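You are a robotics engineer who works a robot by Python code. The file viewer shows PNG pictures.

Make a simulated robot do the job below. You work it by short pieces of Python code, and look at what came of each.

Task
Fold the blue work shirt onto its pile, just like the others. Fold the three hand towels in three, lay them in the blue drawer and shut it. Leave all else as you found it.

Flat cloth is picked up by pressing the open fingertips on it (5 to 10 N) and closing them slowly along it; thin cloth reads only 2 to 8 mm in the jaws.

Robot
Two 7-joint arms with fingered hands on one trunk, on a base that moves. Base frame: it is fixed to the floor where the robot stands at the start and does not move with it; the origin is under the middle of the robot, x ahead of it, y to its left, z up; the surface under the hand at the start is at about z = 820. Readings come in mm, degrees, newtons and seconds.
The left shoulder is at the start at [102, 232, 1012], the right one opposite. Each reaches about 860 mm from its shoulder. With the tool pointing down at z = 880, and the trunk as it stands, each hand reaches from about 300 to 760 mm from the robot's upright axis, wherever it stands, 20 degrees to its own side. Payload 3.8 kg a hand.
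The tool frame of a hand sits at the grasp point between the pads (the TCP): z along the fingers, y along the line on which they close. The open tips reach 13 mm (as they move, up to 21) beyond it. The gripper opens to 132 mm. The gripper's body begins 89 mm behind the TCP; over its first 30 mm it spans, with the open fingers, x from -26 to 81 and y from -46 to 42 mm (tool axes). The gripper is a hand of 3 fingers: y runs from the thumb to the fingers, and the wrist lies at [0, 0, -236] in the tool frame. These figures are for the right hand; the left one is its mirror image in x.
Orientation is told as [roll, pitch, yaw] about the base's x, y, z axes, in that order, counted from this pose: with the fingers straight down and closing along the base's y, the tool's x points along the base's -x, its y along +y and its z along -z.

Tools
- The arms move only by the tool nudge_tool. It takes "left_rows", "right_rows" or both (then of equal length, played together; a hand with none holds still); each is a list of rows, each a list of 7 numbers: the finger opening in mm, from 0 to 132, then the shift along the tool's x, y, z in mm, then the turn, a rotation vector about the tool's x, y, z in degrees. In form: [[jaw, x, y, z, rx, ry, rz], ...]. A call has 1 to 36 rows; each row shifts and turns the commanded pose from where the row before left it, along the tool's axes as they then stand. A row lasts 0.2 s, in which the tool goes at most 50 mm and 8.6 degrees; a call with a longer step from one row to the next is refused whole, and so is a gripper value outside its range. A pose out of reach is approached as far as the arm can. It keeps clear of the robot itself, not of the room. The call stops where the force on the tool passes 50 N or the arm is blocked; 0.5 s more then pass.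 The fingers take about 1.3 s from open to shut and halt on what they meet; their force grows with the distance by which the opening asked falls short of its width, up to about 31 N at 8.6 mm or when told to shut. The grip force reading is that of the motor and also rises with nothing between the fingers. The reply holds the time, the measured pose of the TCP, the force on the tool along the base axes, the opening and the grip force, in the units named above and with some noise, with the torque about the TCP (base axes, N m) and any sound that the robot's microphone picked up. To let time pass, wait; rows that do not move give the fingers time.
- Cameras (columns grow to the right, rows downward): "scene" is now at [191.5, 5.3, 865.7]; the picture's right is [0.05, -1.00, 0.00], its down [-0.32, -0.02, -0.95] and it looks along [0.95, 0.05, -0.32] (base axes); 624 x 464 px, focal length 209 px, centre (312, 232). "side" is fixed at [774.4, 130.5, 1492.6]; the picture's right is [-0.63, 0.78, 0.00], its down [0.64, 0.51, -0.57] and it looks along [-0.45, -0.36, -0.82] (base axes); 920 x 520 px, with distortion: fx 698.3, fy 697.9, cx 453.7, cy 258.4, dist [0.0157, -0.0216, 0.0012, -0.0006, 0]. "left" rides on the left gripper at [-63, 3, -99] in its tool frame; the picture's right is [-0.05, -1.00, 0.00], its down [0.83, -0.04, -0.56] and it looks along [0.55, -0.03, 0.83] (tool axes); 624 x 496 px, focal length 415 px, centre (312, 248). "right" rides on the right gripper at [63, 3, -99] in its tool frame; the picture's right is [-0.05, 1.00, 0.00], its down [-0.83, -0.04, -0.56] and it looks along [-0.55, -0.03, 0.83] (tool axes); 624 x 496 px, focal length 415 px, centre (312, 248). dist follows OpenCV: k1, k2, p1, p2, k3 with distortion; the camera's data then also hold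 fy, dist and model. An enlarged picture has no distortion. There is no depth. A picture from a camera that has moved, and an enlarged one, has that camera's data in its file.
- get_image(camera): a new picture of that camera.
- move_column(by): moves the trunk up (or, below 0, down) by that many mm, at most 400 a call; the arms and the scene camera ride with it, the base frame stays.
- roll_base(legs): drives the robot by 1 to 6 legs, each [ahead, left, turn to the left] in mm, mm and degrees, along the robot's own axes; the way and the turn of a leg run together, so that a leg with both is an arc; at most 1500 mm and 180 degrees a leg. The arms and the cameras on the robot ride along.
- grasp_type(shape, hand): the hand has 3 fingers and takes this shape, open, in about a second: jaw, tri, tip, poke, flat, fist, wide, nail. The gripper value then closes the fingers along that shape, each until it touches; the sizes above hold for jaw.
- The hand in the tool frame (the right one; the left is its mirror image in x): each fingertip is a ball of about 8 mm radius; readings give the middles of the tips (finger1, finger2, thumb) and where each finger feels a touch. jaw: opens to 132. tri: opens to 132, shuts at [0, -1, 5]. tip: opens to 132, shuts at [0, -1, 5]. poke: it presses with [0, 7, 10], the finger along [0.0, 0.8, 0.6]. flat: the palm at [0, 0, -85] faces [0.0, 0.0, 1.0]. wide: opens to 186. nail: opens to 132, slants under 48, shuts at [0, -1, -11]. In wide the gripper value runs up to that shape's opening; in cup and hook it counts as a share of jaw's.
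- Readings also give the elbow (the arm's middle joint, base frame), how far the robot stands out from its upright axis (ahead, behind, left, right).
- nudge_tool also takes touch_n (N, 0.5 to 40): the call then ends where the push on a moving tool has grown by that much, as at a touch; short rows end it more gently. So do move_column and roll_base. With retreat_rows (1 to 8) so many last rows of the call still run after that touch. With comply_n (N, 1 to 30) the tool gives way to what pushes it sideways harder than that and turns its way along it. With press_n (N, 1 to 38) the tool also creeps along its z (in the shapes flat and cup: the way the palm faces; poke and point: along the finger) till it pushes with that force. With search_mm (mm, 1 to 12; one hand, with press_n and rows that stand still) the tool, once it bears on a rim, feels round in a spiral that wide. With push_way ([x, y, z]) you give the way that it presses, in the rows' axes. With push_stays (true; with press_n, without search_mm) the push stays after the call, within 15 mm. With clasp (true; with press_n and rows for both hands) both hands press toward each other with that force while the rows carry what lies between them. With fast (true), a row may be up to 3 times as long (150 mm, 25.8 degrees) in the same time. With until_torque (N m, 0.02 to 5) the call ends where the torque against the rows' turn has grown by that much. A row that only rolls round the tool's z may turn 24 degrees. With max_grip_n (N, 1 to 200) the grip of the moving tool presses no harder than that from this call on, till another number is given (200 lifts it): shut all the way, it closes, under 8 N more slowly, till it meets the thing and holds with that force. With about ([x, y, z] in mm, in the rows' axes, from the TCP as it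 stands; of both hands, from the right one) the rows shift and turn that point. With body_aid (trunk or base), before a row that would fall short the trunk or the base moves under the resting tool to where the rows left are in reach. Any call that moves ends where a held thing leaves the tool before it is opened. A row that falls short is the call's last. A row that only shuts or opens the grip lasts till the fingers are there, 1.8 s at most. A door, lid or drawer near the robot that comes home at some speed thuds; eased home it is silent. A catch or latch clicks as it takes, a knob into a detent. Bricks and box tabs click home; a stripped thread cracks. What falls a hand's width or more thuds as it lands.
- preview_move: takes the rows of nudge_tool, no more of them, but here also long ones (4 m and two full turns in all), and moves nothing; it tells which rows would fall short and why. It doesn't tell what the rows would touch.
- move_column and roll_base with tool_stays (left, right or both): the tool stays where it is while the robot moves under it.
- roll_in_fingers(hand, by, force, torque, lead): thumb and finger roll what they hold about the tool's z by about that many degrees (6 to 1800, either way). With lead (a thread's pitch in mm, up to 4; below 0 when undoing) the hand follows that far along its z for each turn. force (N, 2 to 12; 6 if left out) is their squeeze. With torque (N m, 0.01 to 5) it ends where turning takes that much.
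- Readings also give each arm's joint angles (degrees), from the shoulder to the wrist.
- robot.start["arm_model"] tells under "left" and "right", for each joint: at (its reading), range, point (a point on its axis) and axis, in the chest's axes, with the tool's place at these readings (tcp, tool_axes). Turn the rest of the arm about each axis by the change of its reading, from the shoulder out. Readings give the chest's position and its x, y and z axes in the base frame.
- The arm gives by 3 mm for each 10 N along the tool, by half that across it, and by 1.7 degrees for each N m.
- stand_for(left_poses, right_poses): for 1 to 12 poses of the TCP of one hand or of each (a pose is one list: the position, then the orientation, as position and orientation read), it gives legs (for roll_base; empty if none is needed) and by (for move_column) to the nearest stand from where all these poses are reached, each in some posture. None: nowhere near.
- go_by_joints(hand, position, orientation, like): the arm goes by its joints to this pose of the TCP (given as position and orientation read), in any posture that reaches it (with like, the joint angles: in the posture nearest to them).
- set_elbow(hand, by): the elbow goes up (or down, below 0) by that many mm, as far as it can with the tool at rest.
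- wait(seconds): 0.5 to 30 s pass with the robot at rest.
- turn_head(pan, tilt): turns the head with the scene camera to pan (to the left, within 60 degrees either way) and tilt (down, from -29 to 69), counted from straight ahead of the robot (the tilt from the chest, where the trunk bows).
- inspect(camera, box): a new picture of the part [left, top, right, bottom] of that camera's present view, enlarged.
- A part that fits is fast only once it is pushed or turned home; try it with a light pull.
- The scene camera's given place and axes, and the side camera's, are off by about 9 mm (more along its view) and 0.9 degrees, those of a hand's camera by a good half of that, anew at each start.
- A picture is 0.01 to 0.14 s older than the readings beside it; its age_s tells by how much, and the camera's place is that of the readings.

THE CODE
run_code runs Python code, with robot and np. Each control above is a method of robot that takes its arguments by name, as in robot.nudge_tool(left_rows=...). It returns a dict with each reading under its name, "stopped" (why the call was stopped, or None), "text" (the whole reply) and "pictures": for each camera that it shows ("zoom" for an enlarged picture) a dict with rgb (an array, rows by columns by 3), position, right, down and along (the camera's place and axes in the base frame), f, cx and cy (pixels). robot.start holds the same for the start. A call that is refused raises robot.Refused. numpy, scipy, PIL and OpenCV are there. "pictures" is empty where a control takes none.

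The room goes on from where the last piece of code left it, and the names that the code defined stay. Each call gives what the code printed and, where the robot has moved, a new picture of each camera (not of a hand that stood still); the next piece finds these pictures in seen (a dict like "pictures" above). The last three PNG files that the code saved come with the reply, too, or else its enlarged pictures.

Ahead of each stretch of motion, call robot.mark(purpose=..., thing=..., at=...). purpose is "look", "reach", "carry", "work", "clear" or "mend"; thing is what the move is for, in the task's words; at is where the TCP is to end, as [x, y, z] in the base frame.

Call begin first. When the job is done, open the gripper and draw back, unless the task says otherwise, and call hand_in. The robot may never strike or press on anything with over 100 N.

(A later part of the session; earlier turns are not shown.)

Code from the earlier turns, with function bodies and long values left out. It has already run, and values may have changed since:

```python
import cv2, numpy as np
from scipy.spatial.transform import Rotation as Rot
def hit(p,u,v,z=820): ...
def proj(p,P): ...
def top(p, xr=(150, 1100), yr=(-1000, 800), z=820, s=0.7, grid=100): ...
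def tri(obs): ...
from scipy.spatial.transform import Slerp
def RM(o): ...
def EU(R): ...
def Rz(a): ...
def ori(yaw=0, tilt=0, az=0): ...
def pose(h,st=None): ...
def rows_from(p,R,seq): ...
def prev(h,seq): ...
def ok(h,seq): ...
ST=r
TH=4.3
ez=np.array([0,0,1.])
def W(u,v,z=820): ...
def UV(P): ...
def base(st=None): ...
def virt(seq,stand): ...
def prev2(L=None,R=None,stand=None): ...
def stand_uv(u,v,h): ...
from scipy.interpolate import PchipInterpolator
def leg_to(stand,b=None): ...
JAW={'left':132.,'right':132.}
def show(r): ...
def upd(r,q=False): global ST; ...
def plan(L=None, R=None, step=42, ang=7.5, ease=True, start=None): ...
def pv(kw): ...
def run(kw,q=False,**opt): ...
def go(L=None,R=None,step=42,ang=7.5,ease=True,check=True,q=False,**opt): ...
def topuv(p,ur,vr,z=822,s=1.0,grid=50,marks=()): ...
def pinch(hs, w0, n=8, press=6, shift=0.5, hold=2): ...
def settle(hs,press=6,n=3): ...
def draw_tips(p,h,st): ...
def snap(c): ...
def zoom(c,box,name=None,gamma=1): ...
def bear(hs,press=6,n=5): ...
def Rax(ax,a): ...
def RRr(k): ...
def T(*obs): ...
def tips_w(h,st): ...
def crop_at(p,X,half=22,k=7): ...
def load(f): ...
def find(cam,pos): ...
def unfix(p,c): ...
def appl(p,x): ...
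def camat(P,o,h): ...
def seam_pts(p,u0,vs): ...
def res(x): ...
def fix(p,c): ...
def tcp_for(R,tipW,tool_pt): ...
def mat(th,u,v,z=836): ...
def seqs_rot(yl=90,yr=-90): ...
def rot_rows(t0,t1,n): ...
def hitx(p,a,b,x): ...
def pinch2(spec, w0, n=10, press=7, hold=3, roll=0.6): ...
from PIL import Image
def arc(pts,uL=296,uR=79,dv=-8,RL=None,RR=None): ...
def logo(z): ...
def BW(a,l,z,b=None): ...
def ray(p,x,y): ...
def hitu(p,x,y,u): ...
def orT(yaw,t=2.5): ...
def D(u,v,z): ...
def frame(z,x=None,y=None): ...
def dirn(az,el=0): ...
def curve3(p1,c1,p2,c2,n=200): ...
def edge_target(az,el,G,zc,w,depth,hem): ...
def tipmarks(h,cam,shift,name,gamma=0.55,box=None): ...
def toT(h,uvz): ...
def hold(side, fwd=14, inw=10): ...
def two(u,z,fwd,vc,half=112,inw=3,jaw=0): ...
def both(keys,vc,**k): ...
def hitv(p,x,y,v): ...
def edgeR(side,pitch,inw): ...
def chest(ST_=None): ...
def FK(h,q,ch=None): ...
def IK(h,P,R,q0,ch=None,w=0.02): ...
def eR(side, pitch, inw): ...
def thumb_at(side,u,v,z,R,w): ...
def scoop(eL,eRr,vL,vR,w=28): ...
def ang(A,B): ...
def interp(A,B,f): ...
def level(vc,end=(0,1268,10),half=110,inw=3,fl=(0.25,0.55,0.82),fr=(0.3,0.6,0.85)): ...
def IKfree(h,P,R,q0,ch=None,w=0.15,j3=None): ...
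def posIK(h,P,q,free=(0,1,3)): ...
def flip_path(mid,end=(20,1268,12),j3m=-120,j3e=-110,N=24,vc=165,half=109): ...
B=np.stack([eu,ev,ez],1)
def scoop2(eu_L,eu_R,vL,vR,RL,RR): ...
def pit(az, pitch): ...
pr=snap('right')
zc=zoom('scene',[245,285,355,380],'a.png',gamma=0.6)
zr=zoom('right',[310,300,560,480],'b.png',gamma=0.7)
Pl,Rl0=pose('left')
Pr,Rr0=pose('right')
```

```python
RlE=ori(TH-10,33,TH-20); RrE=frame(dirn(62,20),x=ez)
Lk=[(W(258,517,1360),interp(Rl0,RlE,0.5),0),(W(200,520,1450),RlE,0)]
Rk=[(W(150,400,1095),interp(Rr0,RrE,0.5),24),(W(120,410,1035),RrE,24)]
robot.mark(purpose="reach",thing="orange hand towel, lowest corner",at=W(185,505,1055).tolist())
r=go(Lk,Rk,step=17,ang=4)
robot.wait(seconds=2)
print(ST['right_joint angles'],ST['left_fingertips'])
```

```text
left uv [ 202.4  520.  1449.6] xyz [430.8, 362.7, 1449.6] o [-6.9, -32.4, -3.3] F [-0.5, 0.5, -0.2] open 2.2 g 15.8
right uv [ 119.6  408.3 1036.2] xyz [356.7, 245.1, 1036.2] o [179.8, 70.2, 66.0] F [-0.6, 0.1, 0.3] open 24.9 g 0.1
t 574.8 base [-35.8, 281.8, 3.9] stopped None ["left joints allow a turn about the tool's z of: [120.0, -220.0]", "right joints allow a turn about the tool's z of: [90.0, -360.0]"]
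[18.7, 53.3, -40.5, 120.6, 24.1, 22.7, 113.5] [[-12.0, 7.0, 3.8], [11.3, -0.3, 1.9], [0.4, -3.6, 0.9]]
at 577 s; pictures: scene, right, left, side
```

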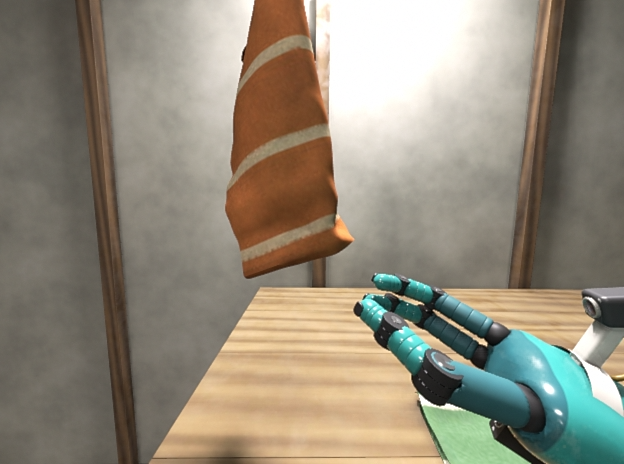

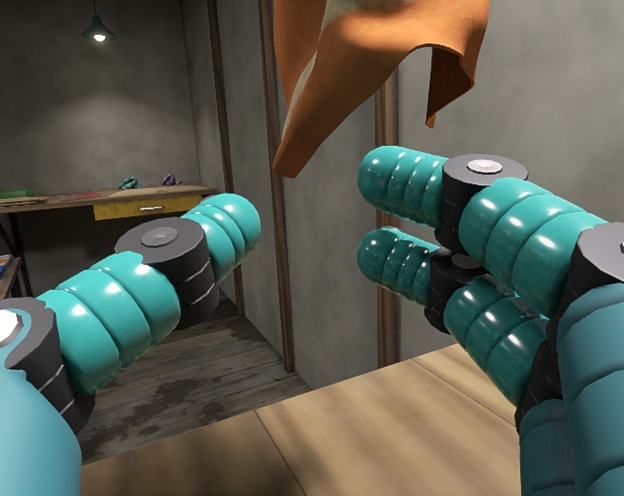

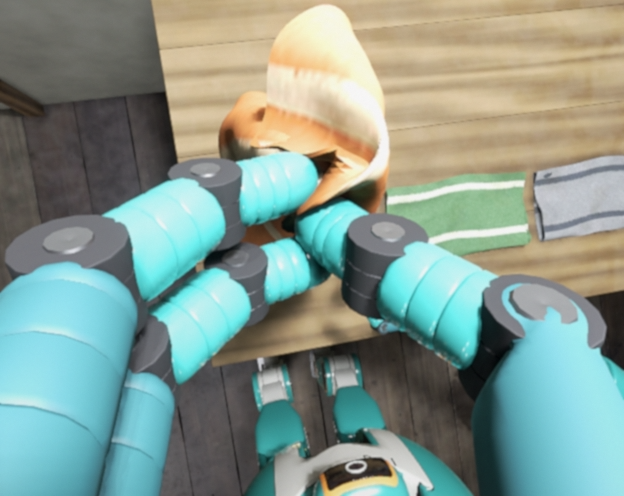

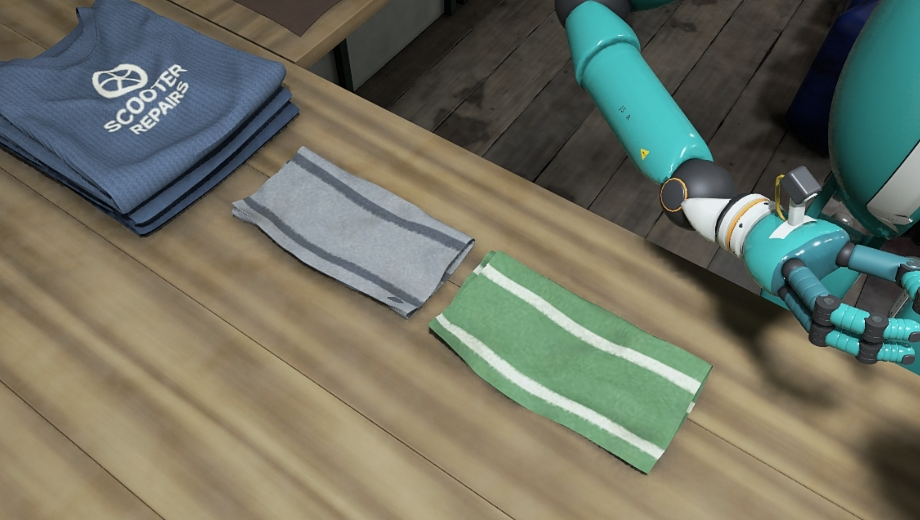

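```python
zc=zoom('scene',[215,180,365,292],'a.png',gamma=0.6); zr=zoom('right',[240,0,500,207],'b.png',gamma=0.55)
zr_b=zoom('right',[240,0,500,207],'x.png',gamma=0.55)
print(np.abs(zr_b['rgb'].astype(int)-zr['rgb']).mean())
```

```text
5.345925523848911
at 578 s; pictures: a.png, b.png, x.png
```

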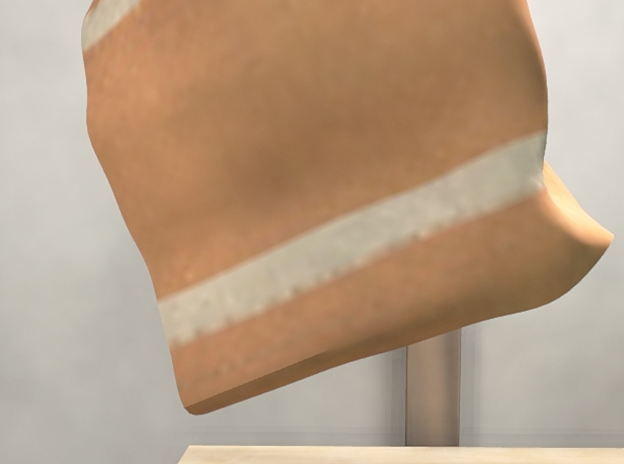

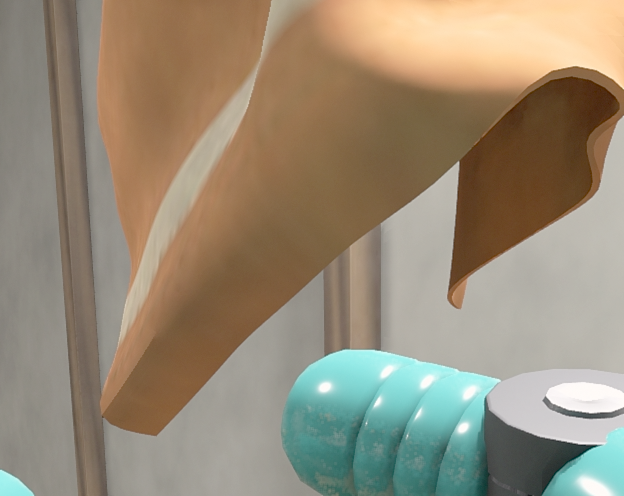

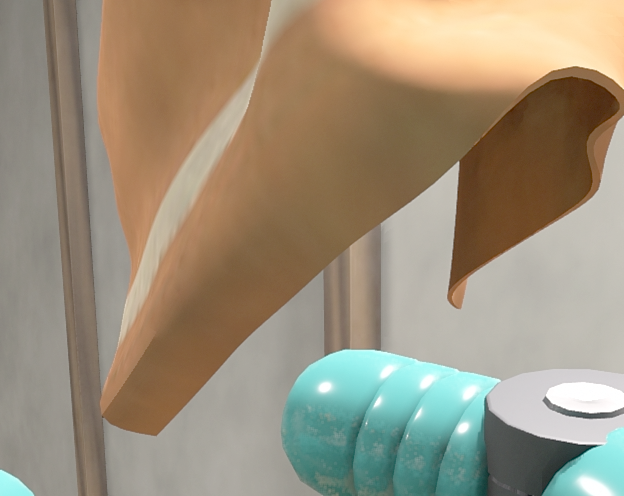

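```python
pts={'crease':((184,407),(102,415)),'corner':((197,415),(157,435)),'s_lo':((170,348),(120,345)),'s_hi':((159,302),(130,292)),'crease2':((323,353),(157,337))}
X={}
for k,(a,b) in pts.items(): X[k],e=T((zc,)+a,(zr,)+b); print(k,X[k],e)
hem=curve3(zr,[(190,398),(245,340),(325,268),(400,208)],zc,[(197,415),(260,392),(330,370),(400,348),(470,324),(550,303)]); print(hem)
st=curve3(zr,[(150,290),(175,238),(210,175)],zc,[(170,348),(250,313),(330,278),(410,245),(490,210)]); print(st)
print('s4',T((zc,85,52),(zr,102,20)), 'edge',curve3(zr,[(125,240),(110,180),(99,110)],zc,[(159,302),(140,250),(115,195),(90,140),(85,90)]))
```

```text
crease [ 162.   523.6 1042.9] [0.6 0.6]
corner [ 175.   523.3 1036.9] [1.3 1.3]
s_lo [ 169.4  528.4 1057.4] [1.2 1.2]
s_hi [ 174.3  532.1 1069.1] [1.2 1.2]
crease2 [ 158.4  486.4 1058.3] [1. 1.]
[[ 168.6  493.1 1047.4    0. ]
 [ 164.2  463.9 1057.7    0. ]
 [ 161.1  436.2 1066.8    0. ]
 [ 165.2  426.3 1070.7    2.8]]
[[ 165.   501.3 1068.6    0. ]
 [ 162.2  484.  1076.4    0. ]
 [ 159.8  465.9 1084.     0. ]]
s4 (array([ 180.6,  551.7, 1134.5]), array([1.5, 1.5])) edge [[ 176.8  537.9 1082.3    0. ]
 [ 176.2  543.1 1096.2    0. ]
 [ 177.4  550.  1112.9    0. ]]
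at 578 s; pictures: none, as the robot has not moved
```

```python
nrm=lambda a:a/np.linalg.norm(a)
eh=nrm(W(*X['crease2'])-W(*X['crease'])); el_=nrm(D(11,9,27))
n_=nrm(D(0.94,-0.22,-0.27))
zz=dirn(70,35); zz=nrm(zz-n_*(zz@n_)); Rr=frame(zz,y=n_)
print('z',B.T@zz,'x',B.T@Rr[:,0],'hem in tool',Rr.T@eh,'long',Rr.T@el_)
G=W(*X['crease'])+22*eh+12*el_-5*zz+2*n_
pre=G-45*zz; print(UV(G),UV(pre))
robot.mark(purpose="reach",thing="orange hand towel, lowest corner",at=G.tolist())
r=go(R=[(pre,Rr,34)],step=20)
p=tipmarks('right','right',45*zz,'a.png',box=[160,20,480,280])
zc=zoom('scene',[215,200,365,330],'b.png',gamma=0.6)
```

```text
z [0.33771353 0.75782611 0.55825546] x [ 0.08159718 -0.61443925  0.78473327] hem in tool [ 0.85715824  0.01584356 -0.51480942] long [0.54258178 0.03498223 0.83927424]
[ 164.6  502.7 1058.6] [ 149.4  468.6 1033.4]
left uv [ 202.4  519.9 1449.7] xyz [430.8, 362.6, 1449.7] o [-6.8, -32.3, -3.4] F [0.3, 0.7, -0.6] open 2.2 g 16.1
right uv [ 150.7  468.8 1033.9] xyz [383.1, 307.8, 1033.9] o [-154.9, 51.6, 101.6] F [-0.4, 0.9, -0.1] open 35.1 g 0.0
t 579.4 base [-35.8, 281.8, 3.9] stopped None ["right joints allow a turn about the tool's z of: [70.0, -290.0]"]
at 580 s; pictures: scene, right, side, x.png, a.png, b.png
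```

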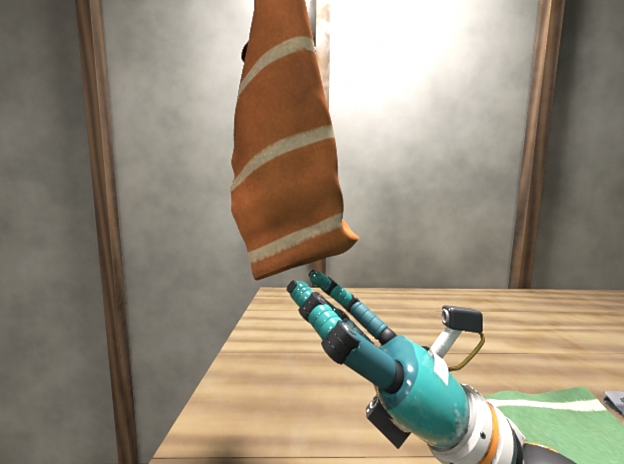

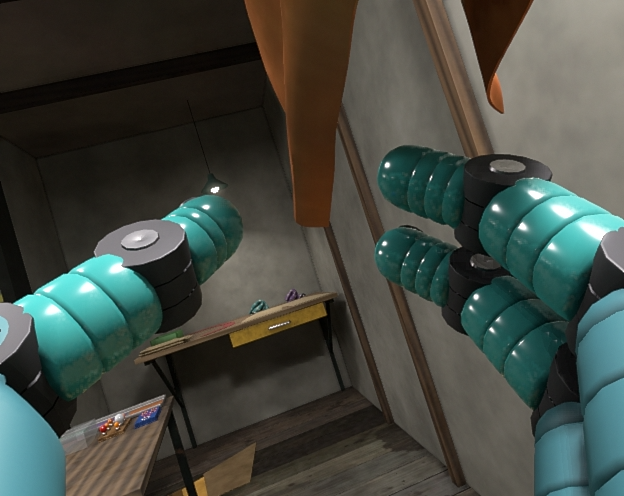

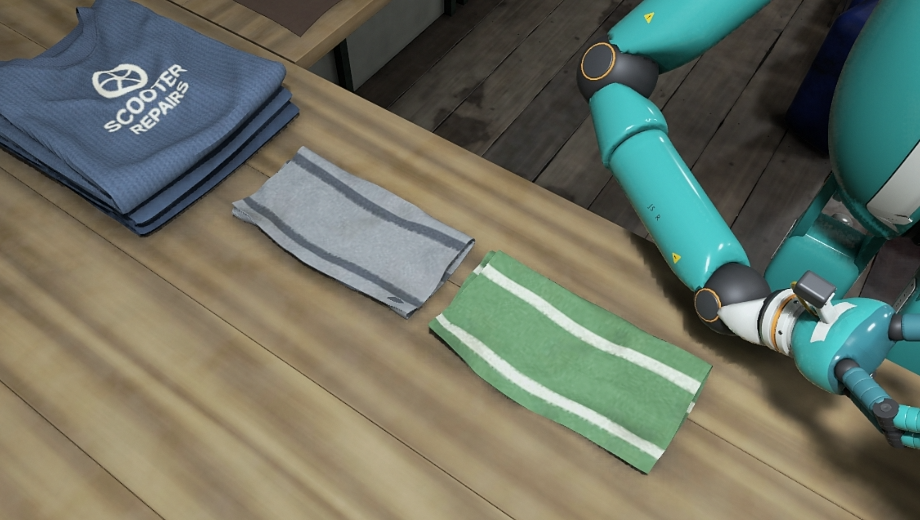

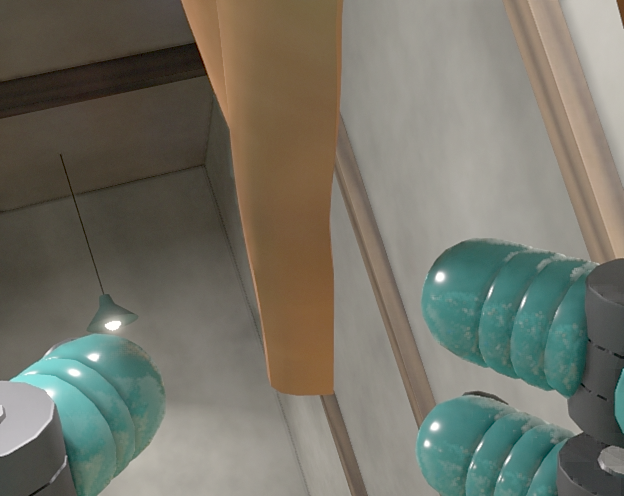

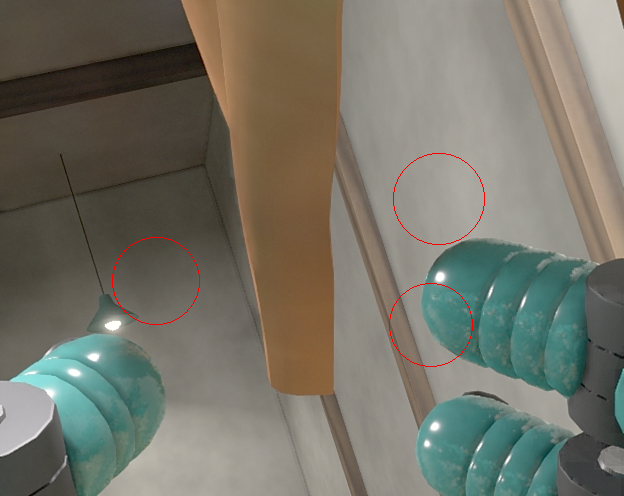

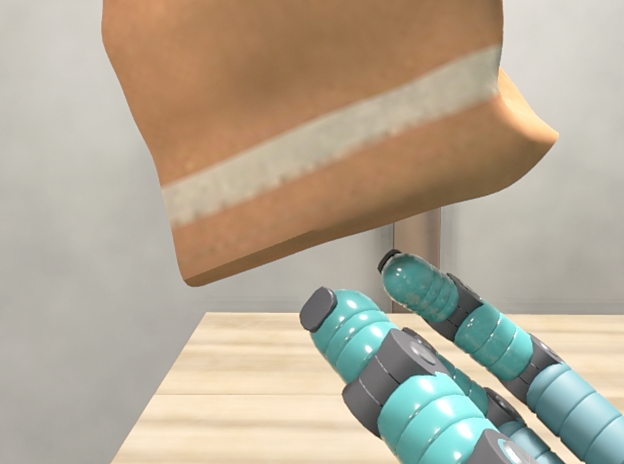

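```python
def corner_px(p,box):
    a=p['rgb'].astype(int)[box[1]:box[3],box[0]:box[2]]; m=(a[...,0]-a[...,2]>45)&(a[...,0]-a[...,1]>35)
    ys,xs=np.nonzero(m); k=np.argmax(ys-xs*0.8); return xs[k]+box[0],ys[k]+box[1]
out=[]
import time
for i in range(10):
    time.sleep(0.12); p=snap('scene'); c=corner_px(p,(220,230,290,286)); out.append(hitu(p,c[0],c[1],162)[1:].round(1))
print(np.array(out).T)
```

```text
[[ 528.1  528.1  528.1  527.1  528.1  528.1  528.1  528.1  528.1  528.1]
 [1043.8 1043.8 1043.8 1042.6 1043.8 1043.8 1043.8 1043.8 1043.8 1043.8]]
at 580 s; pictures: none, as the robot has not moved
```

```python
p=tipmarks('right','right',45*zz,'a.png',box=[160,20,480,280])
zc=zoom('scene',[215,200,365,330],'b.png',gamma=0.6)
```

```text
at 580 s; pictures: x.png, a.png, b.png
```

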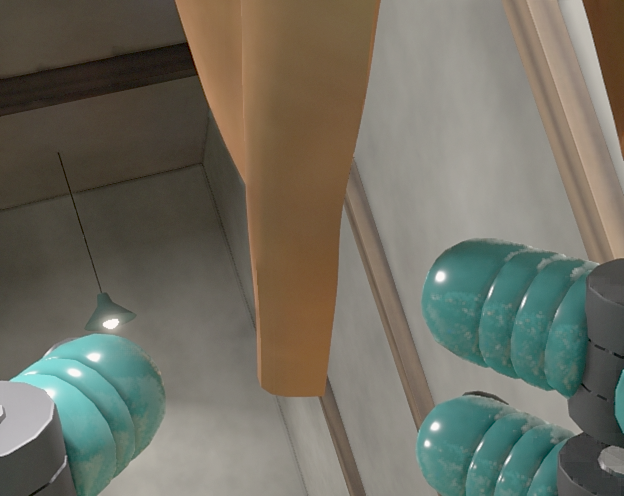

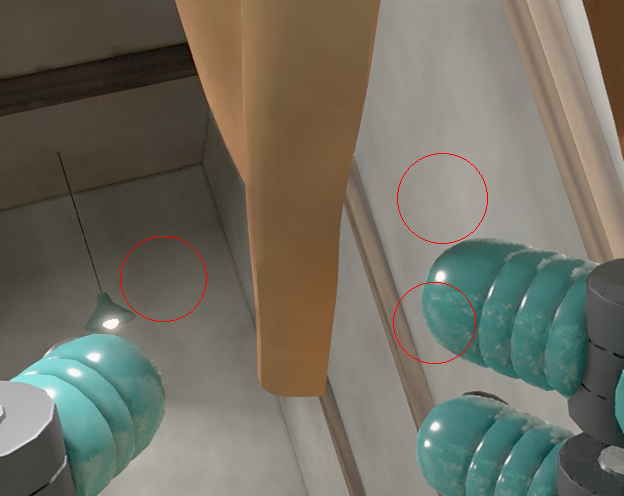

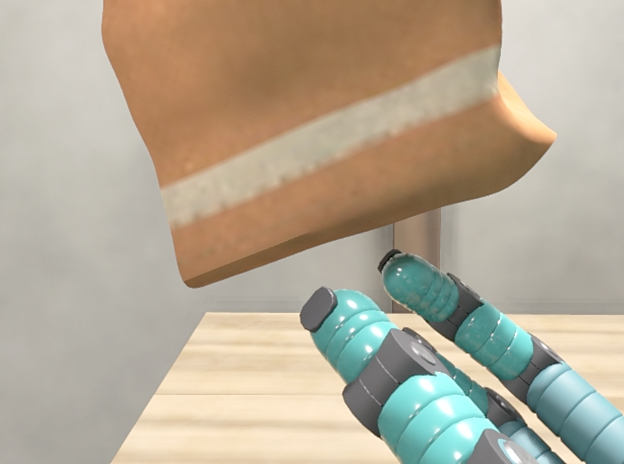

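```python
Xc,e=T((zc,183,280),(p,262,390)); print(Xc,e,Rr.T@(W(*Xc)-G))
r=go(R=[(G+1*n_,Rr,34)],step=18,q=True)
r=run({'right_rows':[[24,0,0,0,0,0,0],[13,0,0,0,0,0,0],[4,0,0,0,0,0,0]]+[[0]*7]*5},max_grip_n=12)
print(ST['right_fingertips'])
zc=zoom('scene',[215,200,365,330],'b.png',gamma=0.6)
zr=zoom('right',[180,80,460,320],'a.png',gamma=0.55)
```

```text
[ 156.4  527.8 1044.2] [0.1 0.1] [-27.38589841  -9.29138329   8.27192223]
left uv [ 202.5  520.  1449.6] xyz [430.9, 362.7, 1449.6] o [-6.9, -32.3, -3.3] F [0.9, 0.1, -0.1] open 2.2 g 15.6
right uv [ 164.7  501.9 1058.2] xyz [394.6, 341.8, 1058.2] o [-154.0, 51.7, 101.7] F [0.0, 0.0, -0.9] open 1.1 g 12.1
t 584.3 base [-35.8, 281.8, 3.9] stopped None ["right joints allow a turn about the tool's z of: [70.0, -280.0]"]
[[10.9, 7.7, 3.7], [-12.5, 7.3, 4.9], [0.0, -4.3, 2.2]]
at 584 s; pictures: scene, right, side, b.png, a.png
```

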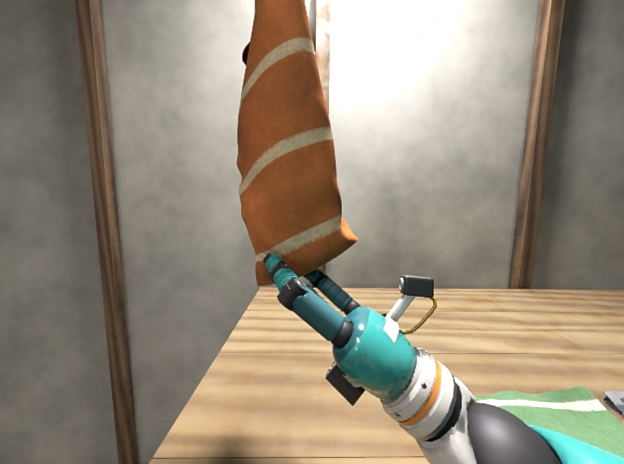

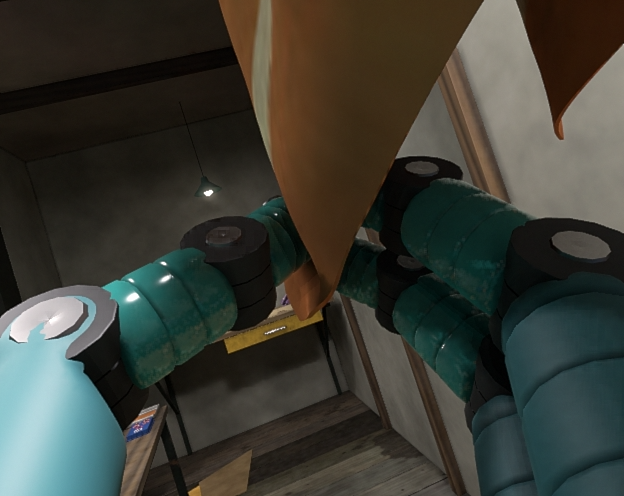

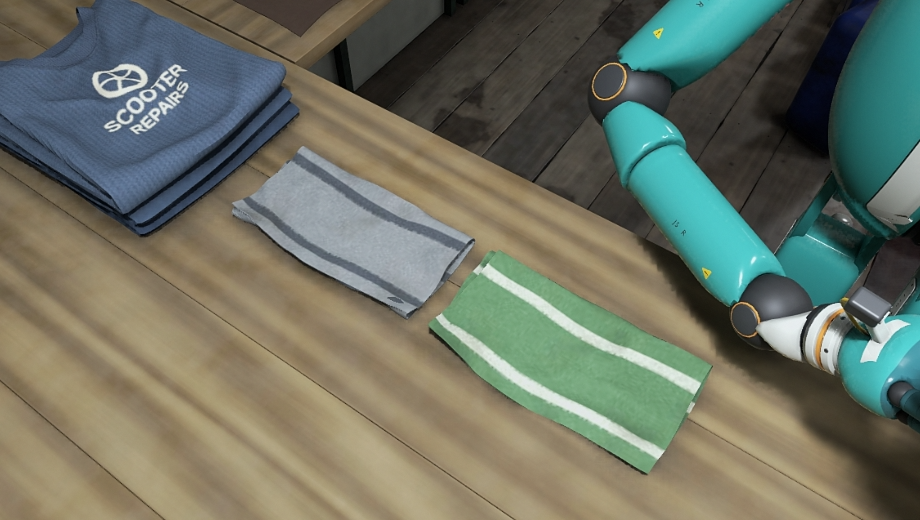

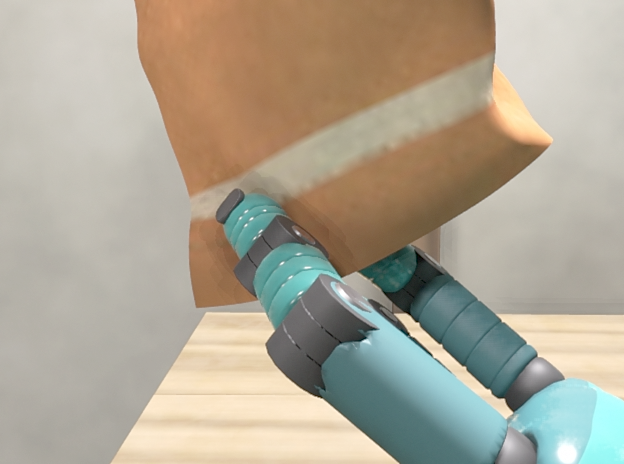

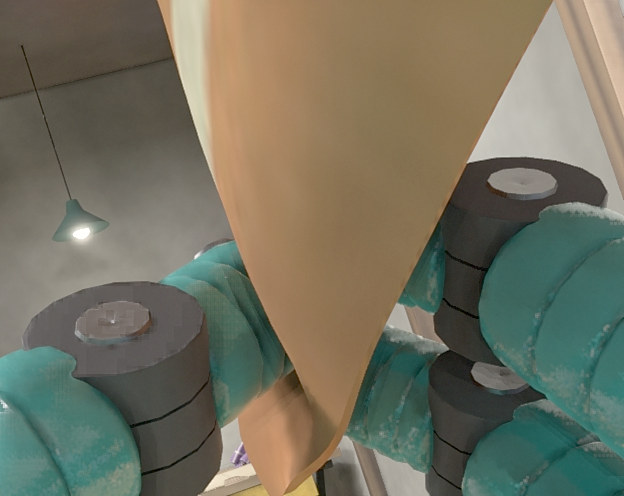

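```python
print(ST['right_joint angles'],ST['left_joint angles'])
Pl,Rl0=pose('left'); Pr,Rr0=pose('right')
RrE=ori(TH-12,20,TH+15); RlE=frame(dirn(-58,-18),x=-ez)
Lk=[(W(205,590,1405),interp(Rl0,RlE,0.25),0),(W(205,650,1310),interp(Rl0,RlE,0.55),0),(W(200,635,1190),interp(Rl0,RlE,0.85),0),(W(190,590,1100),RlE,0)]
Rk=[(W(190,478,1105),interp(Rr0,RrE,0.25),0),(W(220,452,1170),interp(Rr0,RrE,0.52),0),(W(248,438,1240),interp(Rr0,RrE,0.8),0),(W(262,435,1290),RrE,0)]
print([round(np.linalg.norm(a[0]-b[0])) for a,b in zip(Lk,Rk)],ang(Rr0,RrE),[ (B.T@b[1][:,2]).round(2) for b in Rk])
kw=plan(Lk,Rk,step=30,ang=7.5); print(len(kw['left_rows']),pv(kw)[:300])
H=hold(-1,12,-8)
R2=Rk+[(W(220,400,1285),interp(RrE,H,0.5),0),(W(150,362,1275),H,0)]
print(pv(plan(None,R2,step=30,ang=7.5))[:300])
```

```text
[34.0, 34.2, -50.3, 101.6, 29.1, 33.9, 124.7] [136.8, 44.3, -60.6, 61.5, -81.4, 105.5, -44.1]
[321, 243, 209, 256] 160.3715624540472 [array([0.03, 0.99, 0.15]), array([-0.1 ,  0.89, -0.45]), array([ 0.07,  0.46, -0.88]), array([ 0.33,  0.09, -0.94])]
22 every row is in reach
right hand would fall short: row 27, 28, 29, 30, 31, 32 (row 27: joint 3, 7 at its end (1 is at the shoulder); short by 7.0 mm and 4.0 degrees; another posture of the arm reaches the last pose; with body_aid the robot looks for a place from which the rows are in reach)
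at 585 s; pictures: scene, side
```

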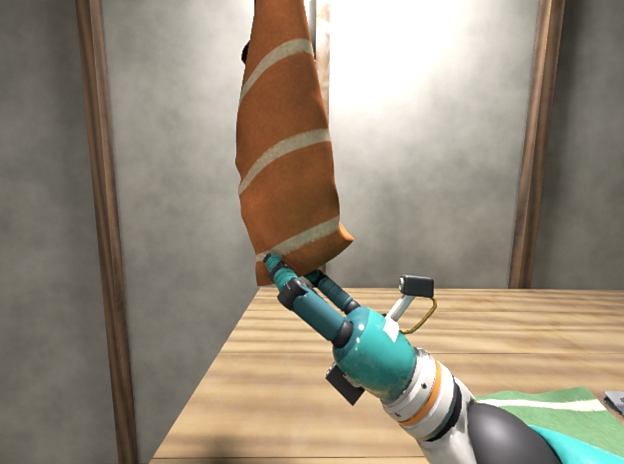

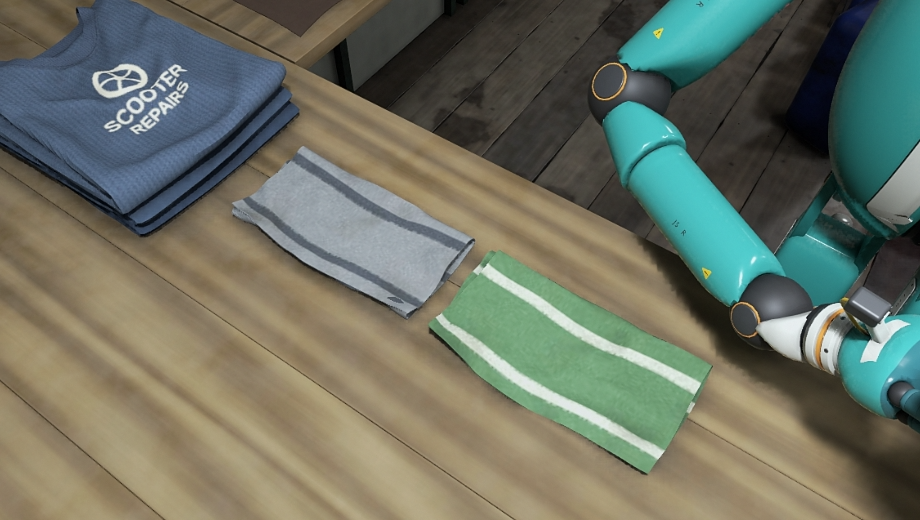

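```python
def jpath(h,Ppts,Rend,qguess,j3e,N=20,ease=lambda t:t):
    qa=np.array(ST[h+'_joint angles'],float); P0,R0_=pose(h)
    qe,e=IKfree(h,Ppts[-1],Rend,np.array(qguess,float),j3=j3e)
    Pp=PchipInterpolator(np.linspace(0,1,len(Ppts)+1),[P0]+list(Ppts)); q=qa.copy(); out=[];Q=[]
    E0=FK(h,qa)[1].T@R0_; E1=FK(h,qe)[1].T@Rend
    for t in np.linspace(0,1,N+1)[1:]:
        q[4:]=qa[4:]+(qe[4:]-qa[4:])*ease(t); q[2]=qa[2]+(qe[2]-qa[2])*t
        q,e=posIK(h,Pp(t),q); Q.append(q.copy()); out.append((Pp(t),FK(h,q)[1]@interp(E0,E1,t),JAW[h]))
    return out,np.array(Q)
def resample(h,keys,N):
    P0,R0_=pose(h); ts=np.linspace(0,1,len(keys)+1)
    Pp=PchipInterpolator(ts,[P0]+[k[0] for k in keys]); S=Slerp(ts,Rot.from_matrix([R0_]+[k[1] for k in keys])); J=[JAW[h]]+[k[2] for k in keys]
    return [(Pp(t),S(t).as_matrix(),float(np.interp(t,ts,J))) for t in np.linspace(0,1,N+1)[1:]]
Rs,Q=jpath('right',[W(200,478,1105),W(235,452,1170),W(255,438,1240),W(262,435,1290)],RrE,[140,35,-105,60,130,-85,-20],-100)
Ls=resample('left',Lk,20)
for a,b,q in list(zip(Ls,Rs,Q))[1::2]: print(UV(a[0]).round(),UV(b[0]).round(),'z',(B.T@b[1][:,2]).round(2),'x',(B.T@b[1][:,0]).round(2),q.round())
kw=plan(Ls,Rs,step=30,ang=7.5); print(len(kw['left_rows']),pv(kw)[:300])
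R2=Rs+[(W(220,400,1285),interp(RrE,H,0.5),0),(W(150,362,1275),H,0)]
print(pv(plan(None,R2,step=30,ang=7.8))[:300])
```

```text
[ 204.  549. 1437.] [ 179.  493. 1075.] z [0.33 0.88 0.34] x [-0.13 -0.31  0.94] [ 44.  48. -55. 109.  39.  22. 109.]
[ 205.  577. 1417.] [ 193.  483. 1094.] z [0.35 0.93 0.11] x [-0.34  0.02  0.94] [ 57.  59. -60. 115.  48.  10.  94.]
[ 205.  604. 1391.] [ 207.  473. 1117.] z [ 0.4   0.91 -0.1 ] x [-0.52  0.32  0.79] [ 70.  66. -65. 119.  58.  -1.  79.]
[ 206.  635. 1353.] [ 222.  461. 1143.] z [ 0.46  0.84 -0.28] x [-0.64  0.53  0.55] [ 83.  70. -70. 120.  67. -13.  63.]
[ 205.  650. 1310.] [ 235.  452. 1170.] z [ 0.52  0.74 -0.42] x [-0.71  0.65  0.27] [ 97.  71. -75. 118.  77. -25.  48.]
[ 203.  647. 1262.] [ 245.  445. 1199.] z [ 0.55  0.62 -0.55] x [-0.75  0.67 -0.  ] [109.  69. -80. 114.  86. -37.  32.]
[ 201.  640. 1212.] [ 252.  440. 1227.] z [ 0.56  0.48 -0.67] x [-0.77  0.59 -0.22] [121.  65. -85. 106.  96. -49.  17.]
[ 198.  629. 1170.] [ 257.  437. 1251.] z [ 0.53  0.33 -0.78] x [-0.81  0.47 -0.35] [130.  58. -90.  96. 105. -60.   2.]
[ 195.  612. 1133.] [ 260.  436. 1272.] z [ 0.45  0.18 -0.87] x [-0.86  0.33 -0.38] [136.  50. -95.  81. 115. -72. -14.]
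[ 190.  590. 1100.] [ 262.  435. 1290.] z [ 0.33  0.09 -0.94] x [-0.93  0.22 -0.31] [ 139.   41. -100.   64.  124.  -84.  -29.]
25 every row is in reach
every row is in reach
at 585 s; pictures: scene, side
```

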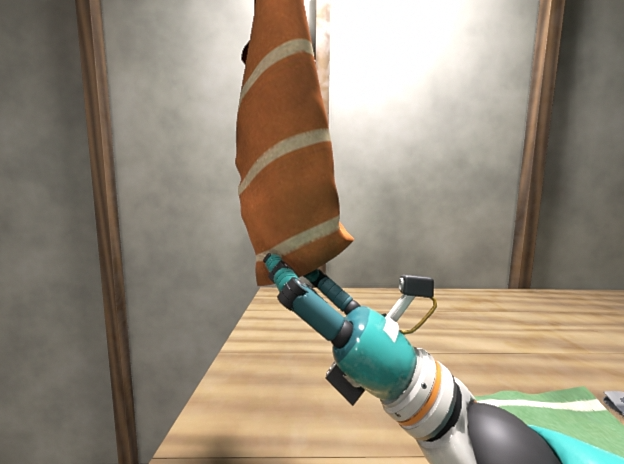

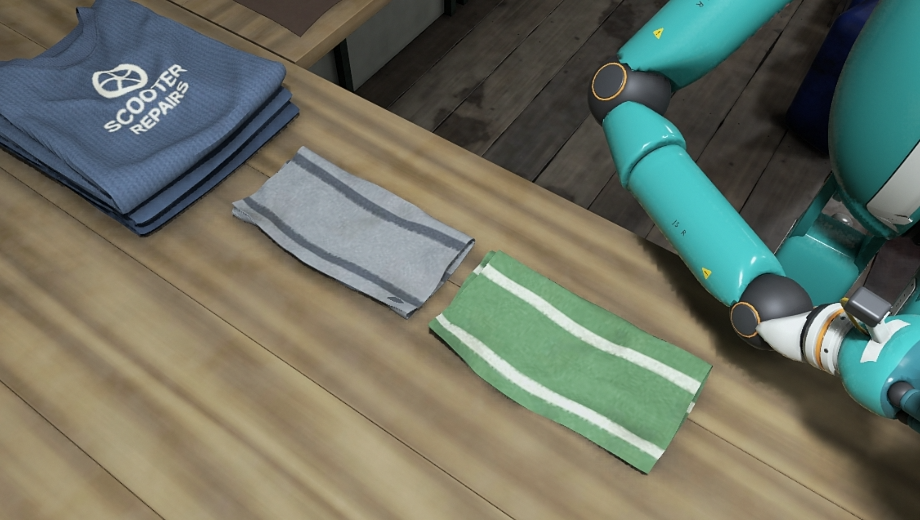

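```python
robot.mark(purpose="work",thing="orange hand towel",at=Rs[-1][0].tolist())
r=run(kw)
print(ST['right_joint angles'],ST['left_joint angles'],ST['right_fingertips'],ST['left_fingertips'])
```

```text
left uv [ 187.4  590.5 1101.1] xyz [410.6, 431.9, 1101.1] o [-0.6, -72.0, -53.2] F [-0.6, -0.4, 0.5] open 2.1 g 16.1
right uv [ 263.8  433.7 1288.9] xyz [498.5, 281.3, 1288.9] o [9.1, -17.9, -9.0] F [0.0, 0.0, 0.2] open 1.1 g 12.2
t 590.9 base [-35.8, 281.8, 3.9] stopped None ["left joints allow a turn about the tool's z of: [70.0, -360.0]", "right joints allow a turn about the tool's z of: [40.0, -320.0]"]
[152.1, 34.0, -129.3, 63.1, -30.5, 73.3, 138.8] [57.2, 86.9, -52.2, 127.8, -79.3, 12.3, -101.1] [[11.3, 6.3, 4.0], [-10.8, 6.4, 3.6], [-0.2, -3.4, 2.3]] [[-12.0, 7.0, 3.8], [11.3, -0.3, 1.9], [0.4, -3.6, 0.9]]
at 591 s; pictures: scene, right, left, side
```

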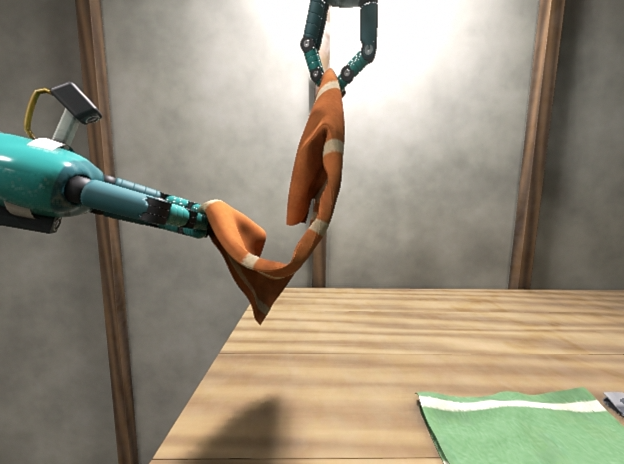

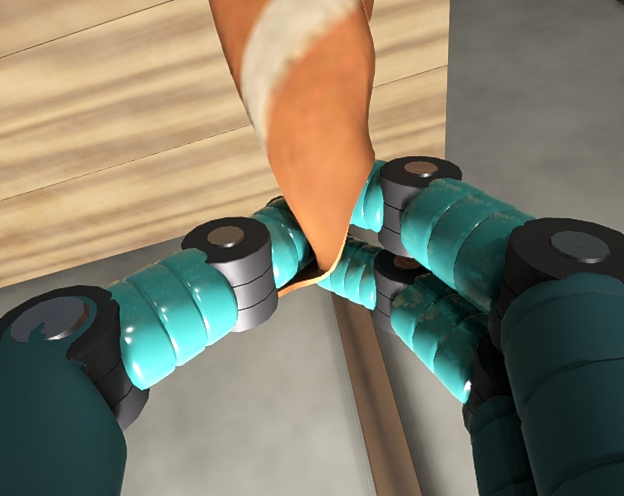

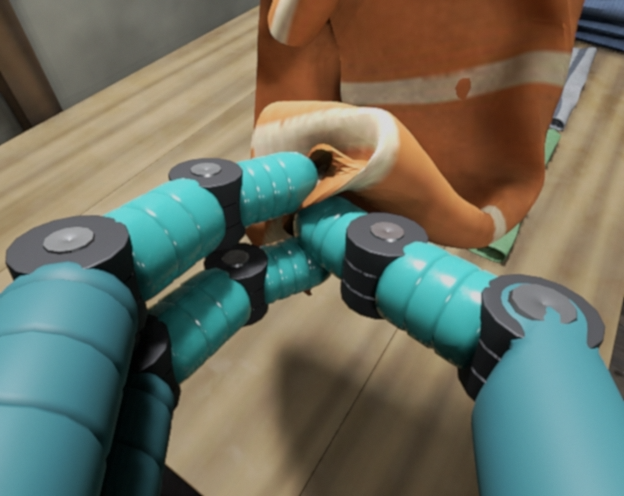

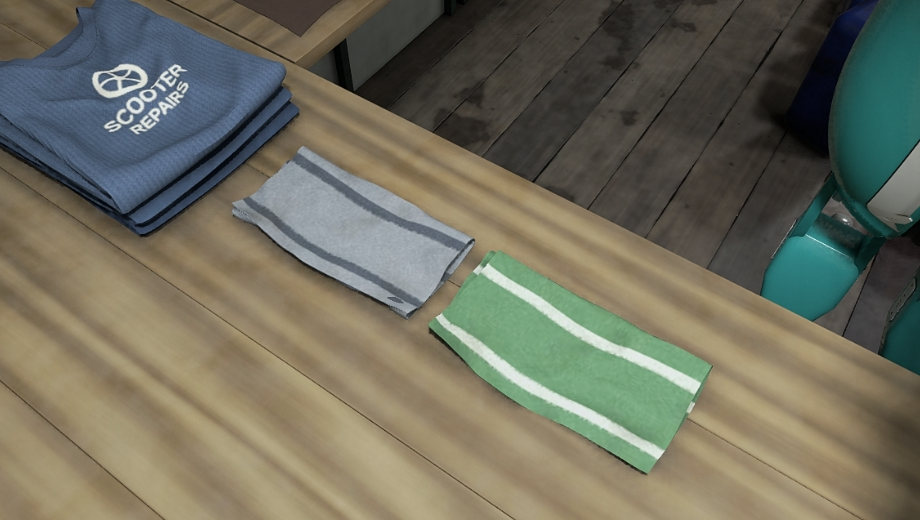

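```python
robot.mark(purpose="clear",thing="orange hand towel",at=W(175,610,1105).tolist())
r=run({'left_rows':[[14,0,0,0,0,0,0],[26,0,0,-8,0,0,0],[26,0,0,-12,0,0,0],[26,0,0,-6,0,0,0]]},q=True)
r=upd(robot.wait(seconds=3))
zc=zoom('scene',[250,60,400,290],'a.png',gamma=0.6)
```

```text
left uv [ 175.6  612.  1108.2] xyz [397.2, 452.4, 1108.2] o [-0.5, -71.8, -53.2] F [0.2, -0.2, -0.7] open 25.6 g 0.0
right uv [ 263.6  433.9 1288.8] xyz [498.3, 281.4, 1288.8] o [9.1, -17.9, -9.0] F [0.0, 0.4, -1.4] open 1.1 g 12.0
t 595.7 base [-35.8, 281.8, 3.9] stopped None []
at 596 s; pictures: scene, left, side, a.png
```

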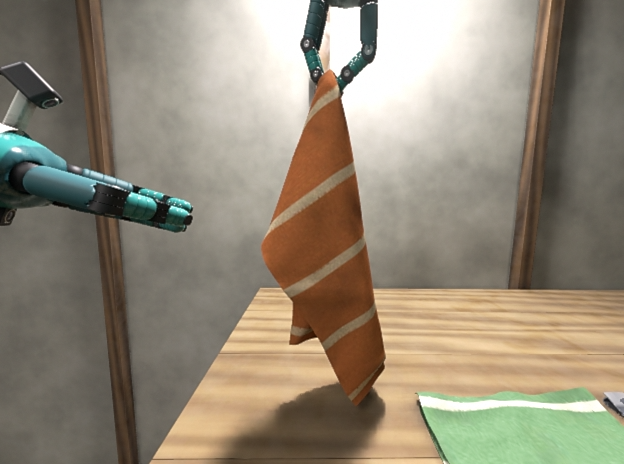

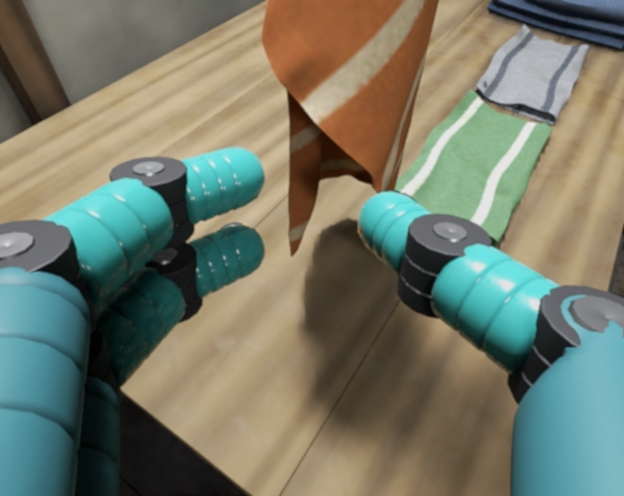

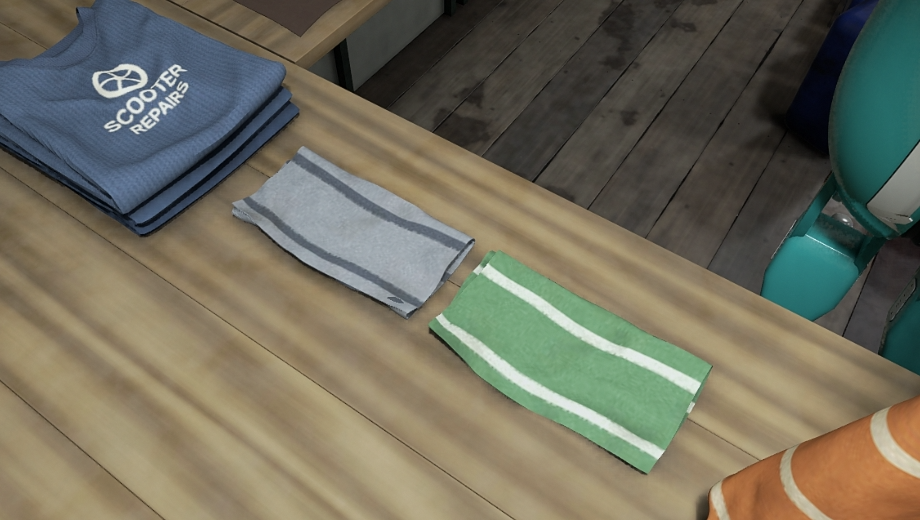

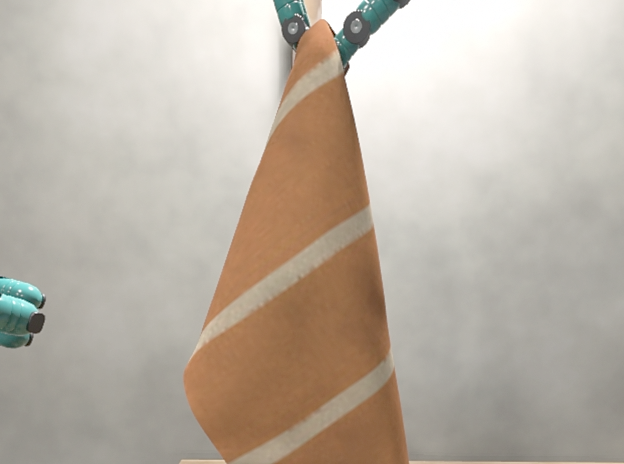

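```python
Pr,Rr0=pose('right')
RrE=frame(dirn(14,-24),y=dirn(104,0))
robot.mark(purpose="work",thing="orange hand towel",at=W(275,437,1292).tolist())
r=go(R=[(W(275,437,1292),RrE,0)],step=20,ang=6)
r=upd(robot.wait(seconds=2),q=True)
print(ST['right_joint angles'])
zc=zoom('scene',[240,60,400,290],'a.png',gamma=0.6)
```

```text
left uv [ 175.3  612.1 1109.4] xyz [396.9, 452.5, 1109.4] o [-0.5, -71.8, -53.2] F [0.0, 0.7, -0.2] open 25.6 g 0.1
right uv [ 275.4  438.2 1292.8] xyz [509.8, 286.6, 1292.8] o [-0.1, -66.0, 18.4] F [0.5, -0.4, -0.1] open 0.8 g 12.0
t 600.0 base [-35.8, 281.8, 3.9] stopped None ["right joints allow a turn about the tool's z of: [50.0, -360.0]"]
[102.4, 50.9, -52.9, 112.6, -129.3, 84.0, 158.2]
at 602 s; pictures: scene, right, side, a.png
```

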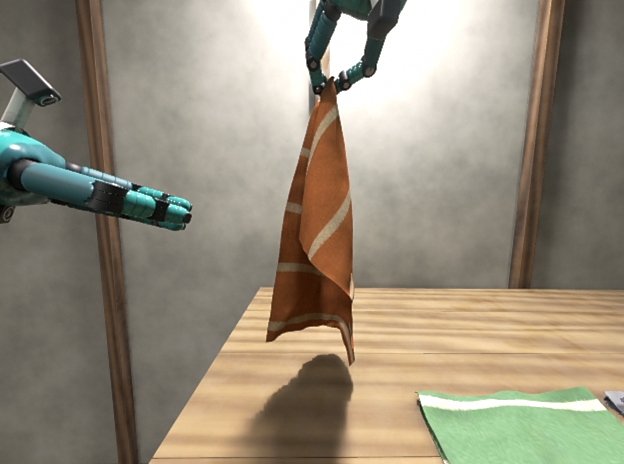

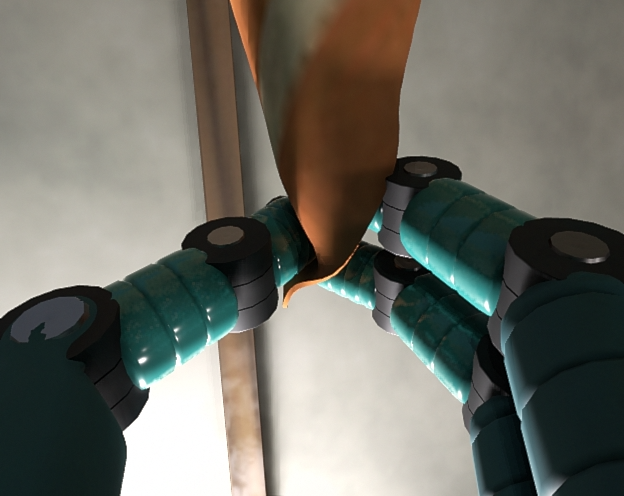

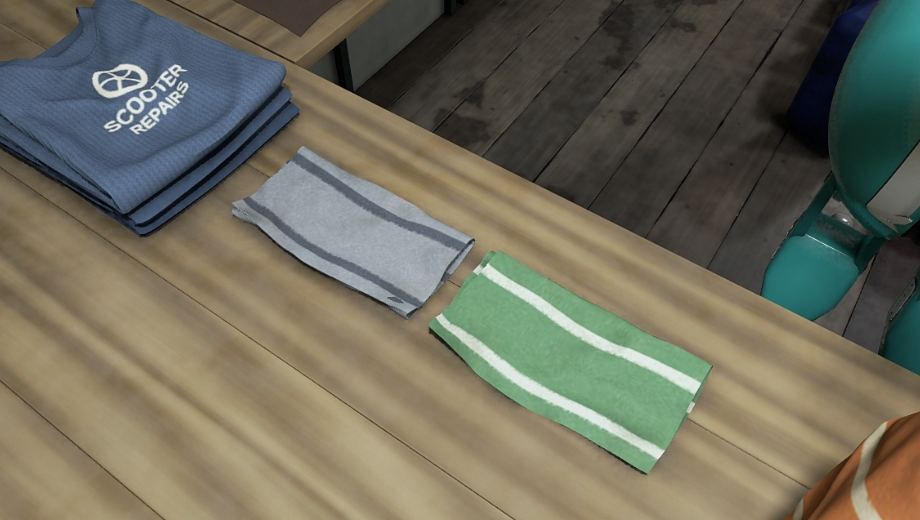

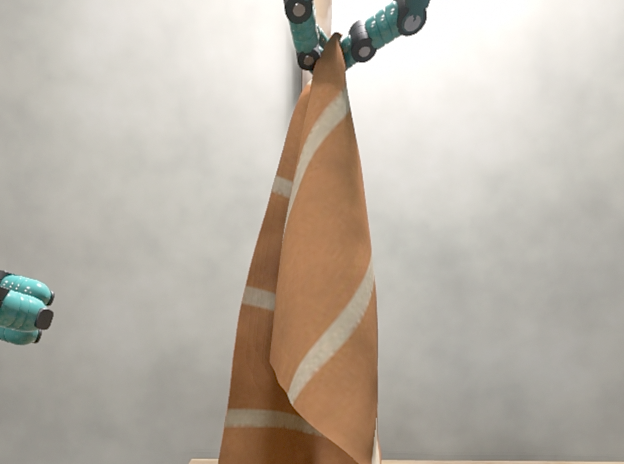

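```python
pl=snap('left'); Image.fromarray((255*(pl['rgb']/255.)**0.7).astype(np.uint8)).save('a.png')
zl=zoom('left',[200,0,440,190],'b.png',gamma=0.6)
zc=zoom('scene',[255,170,385,300],'c.png',gamma=0.55)
```

```text
at 604 s; pictures: a.png, b.png, c.png
```

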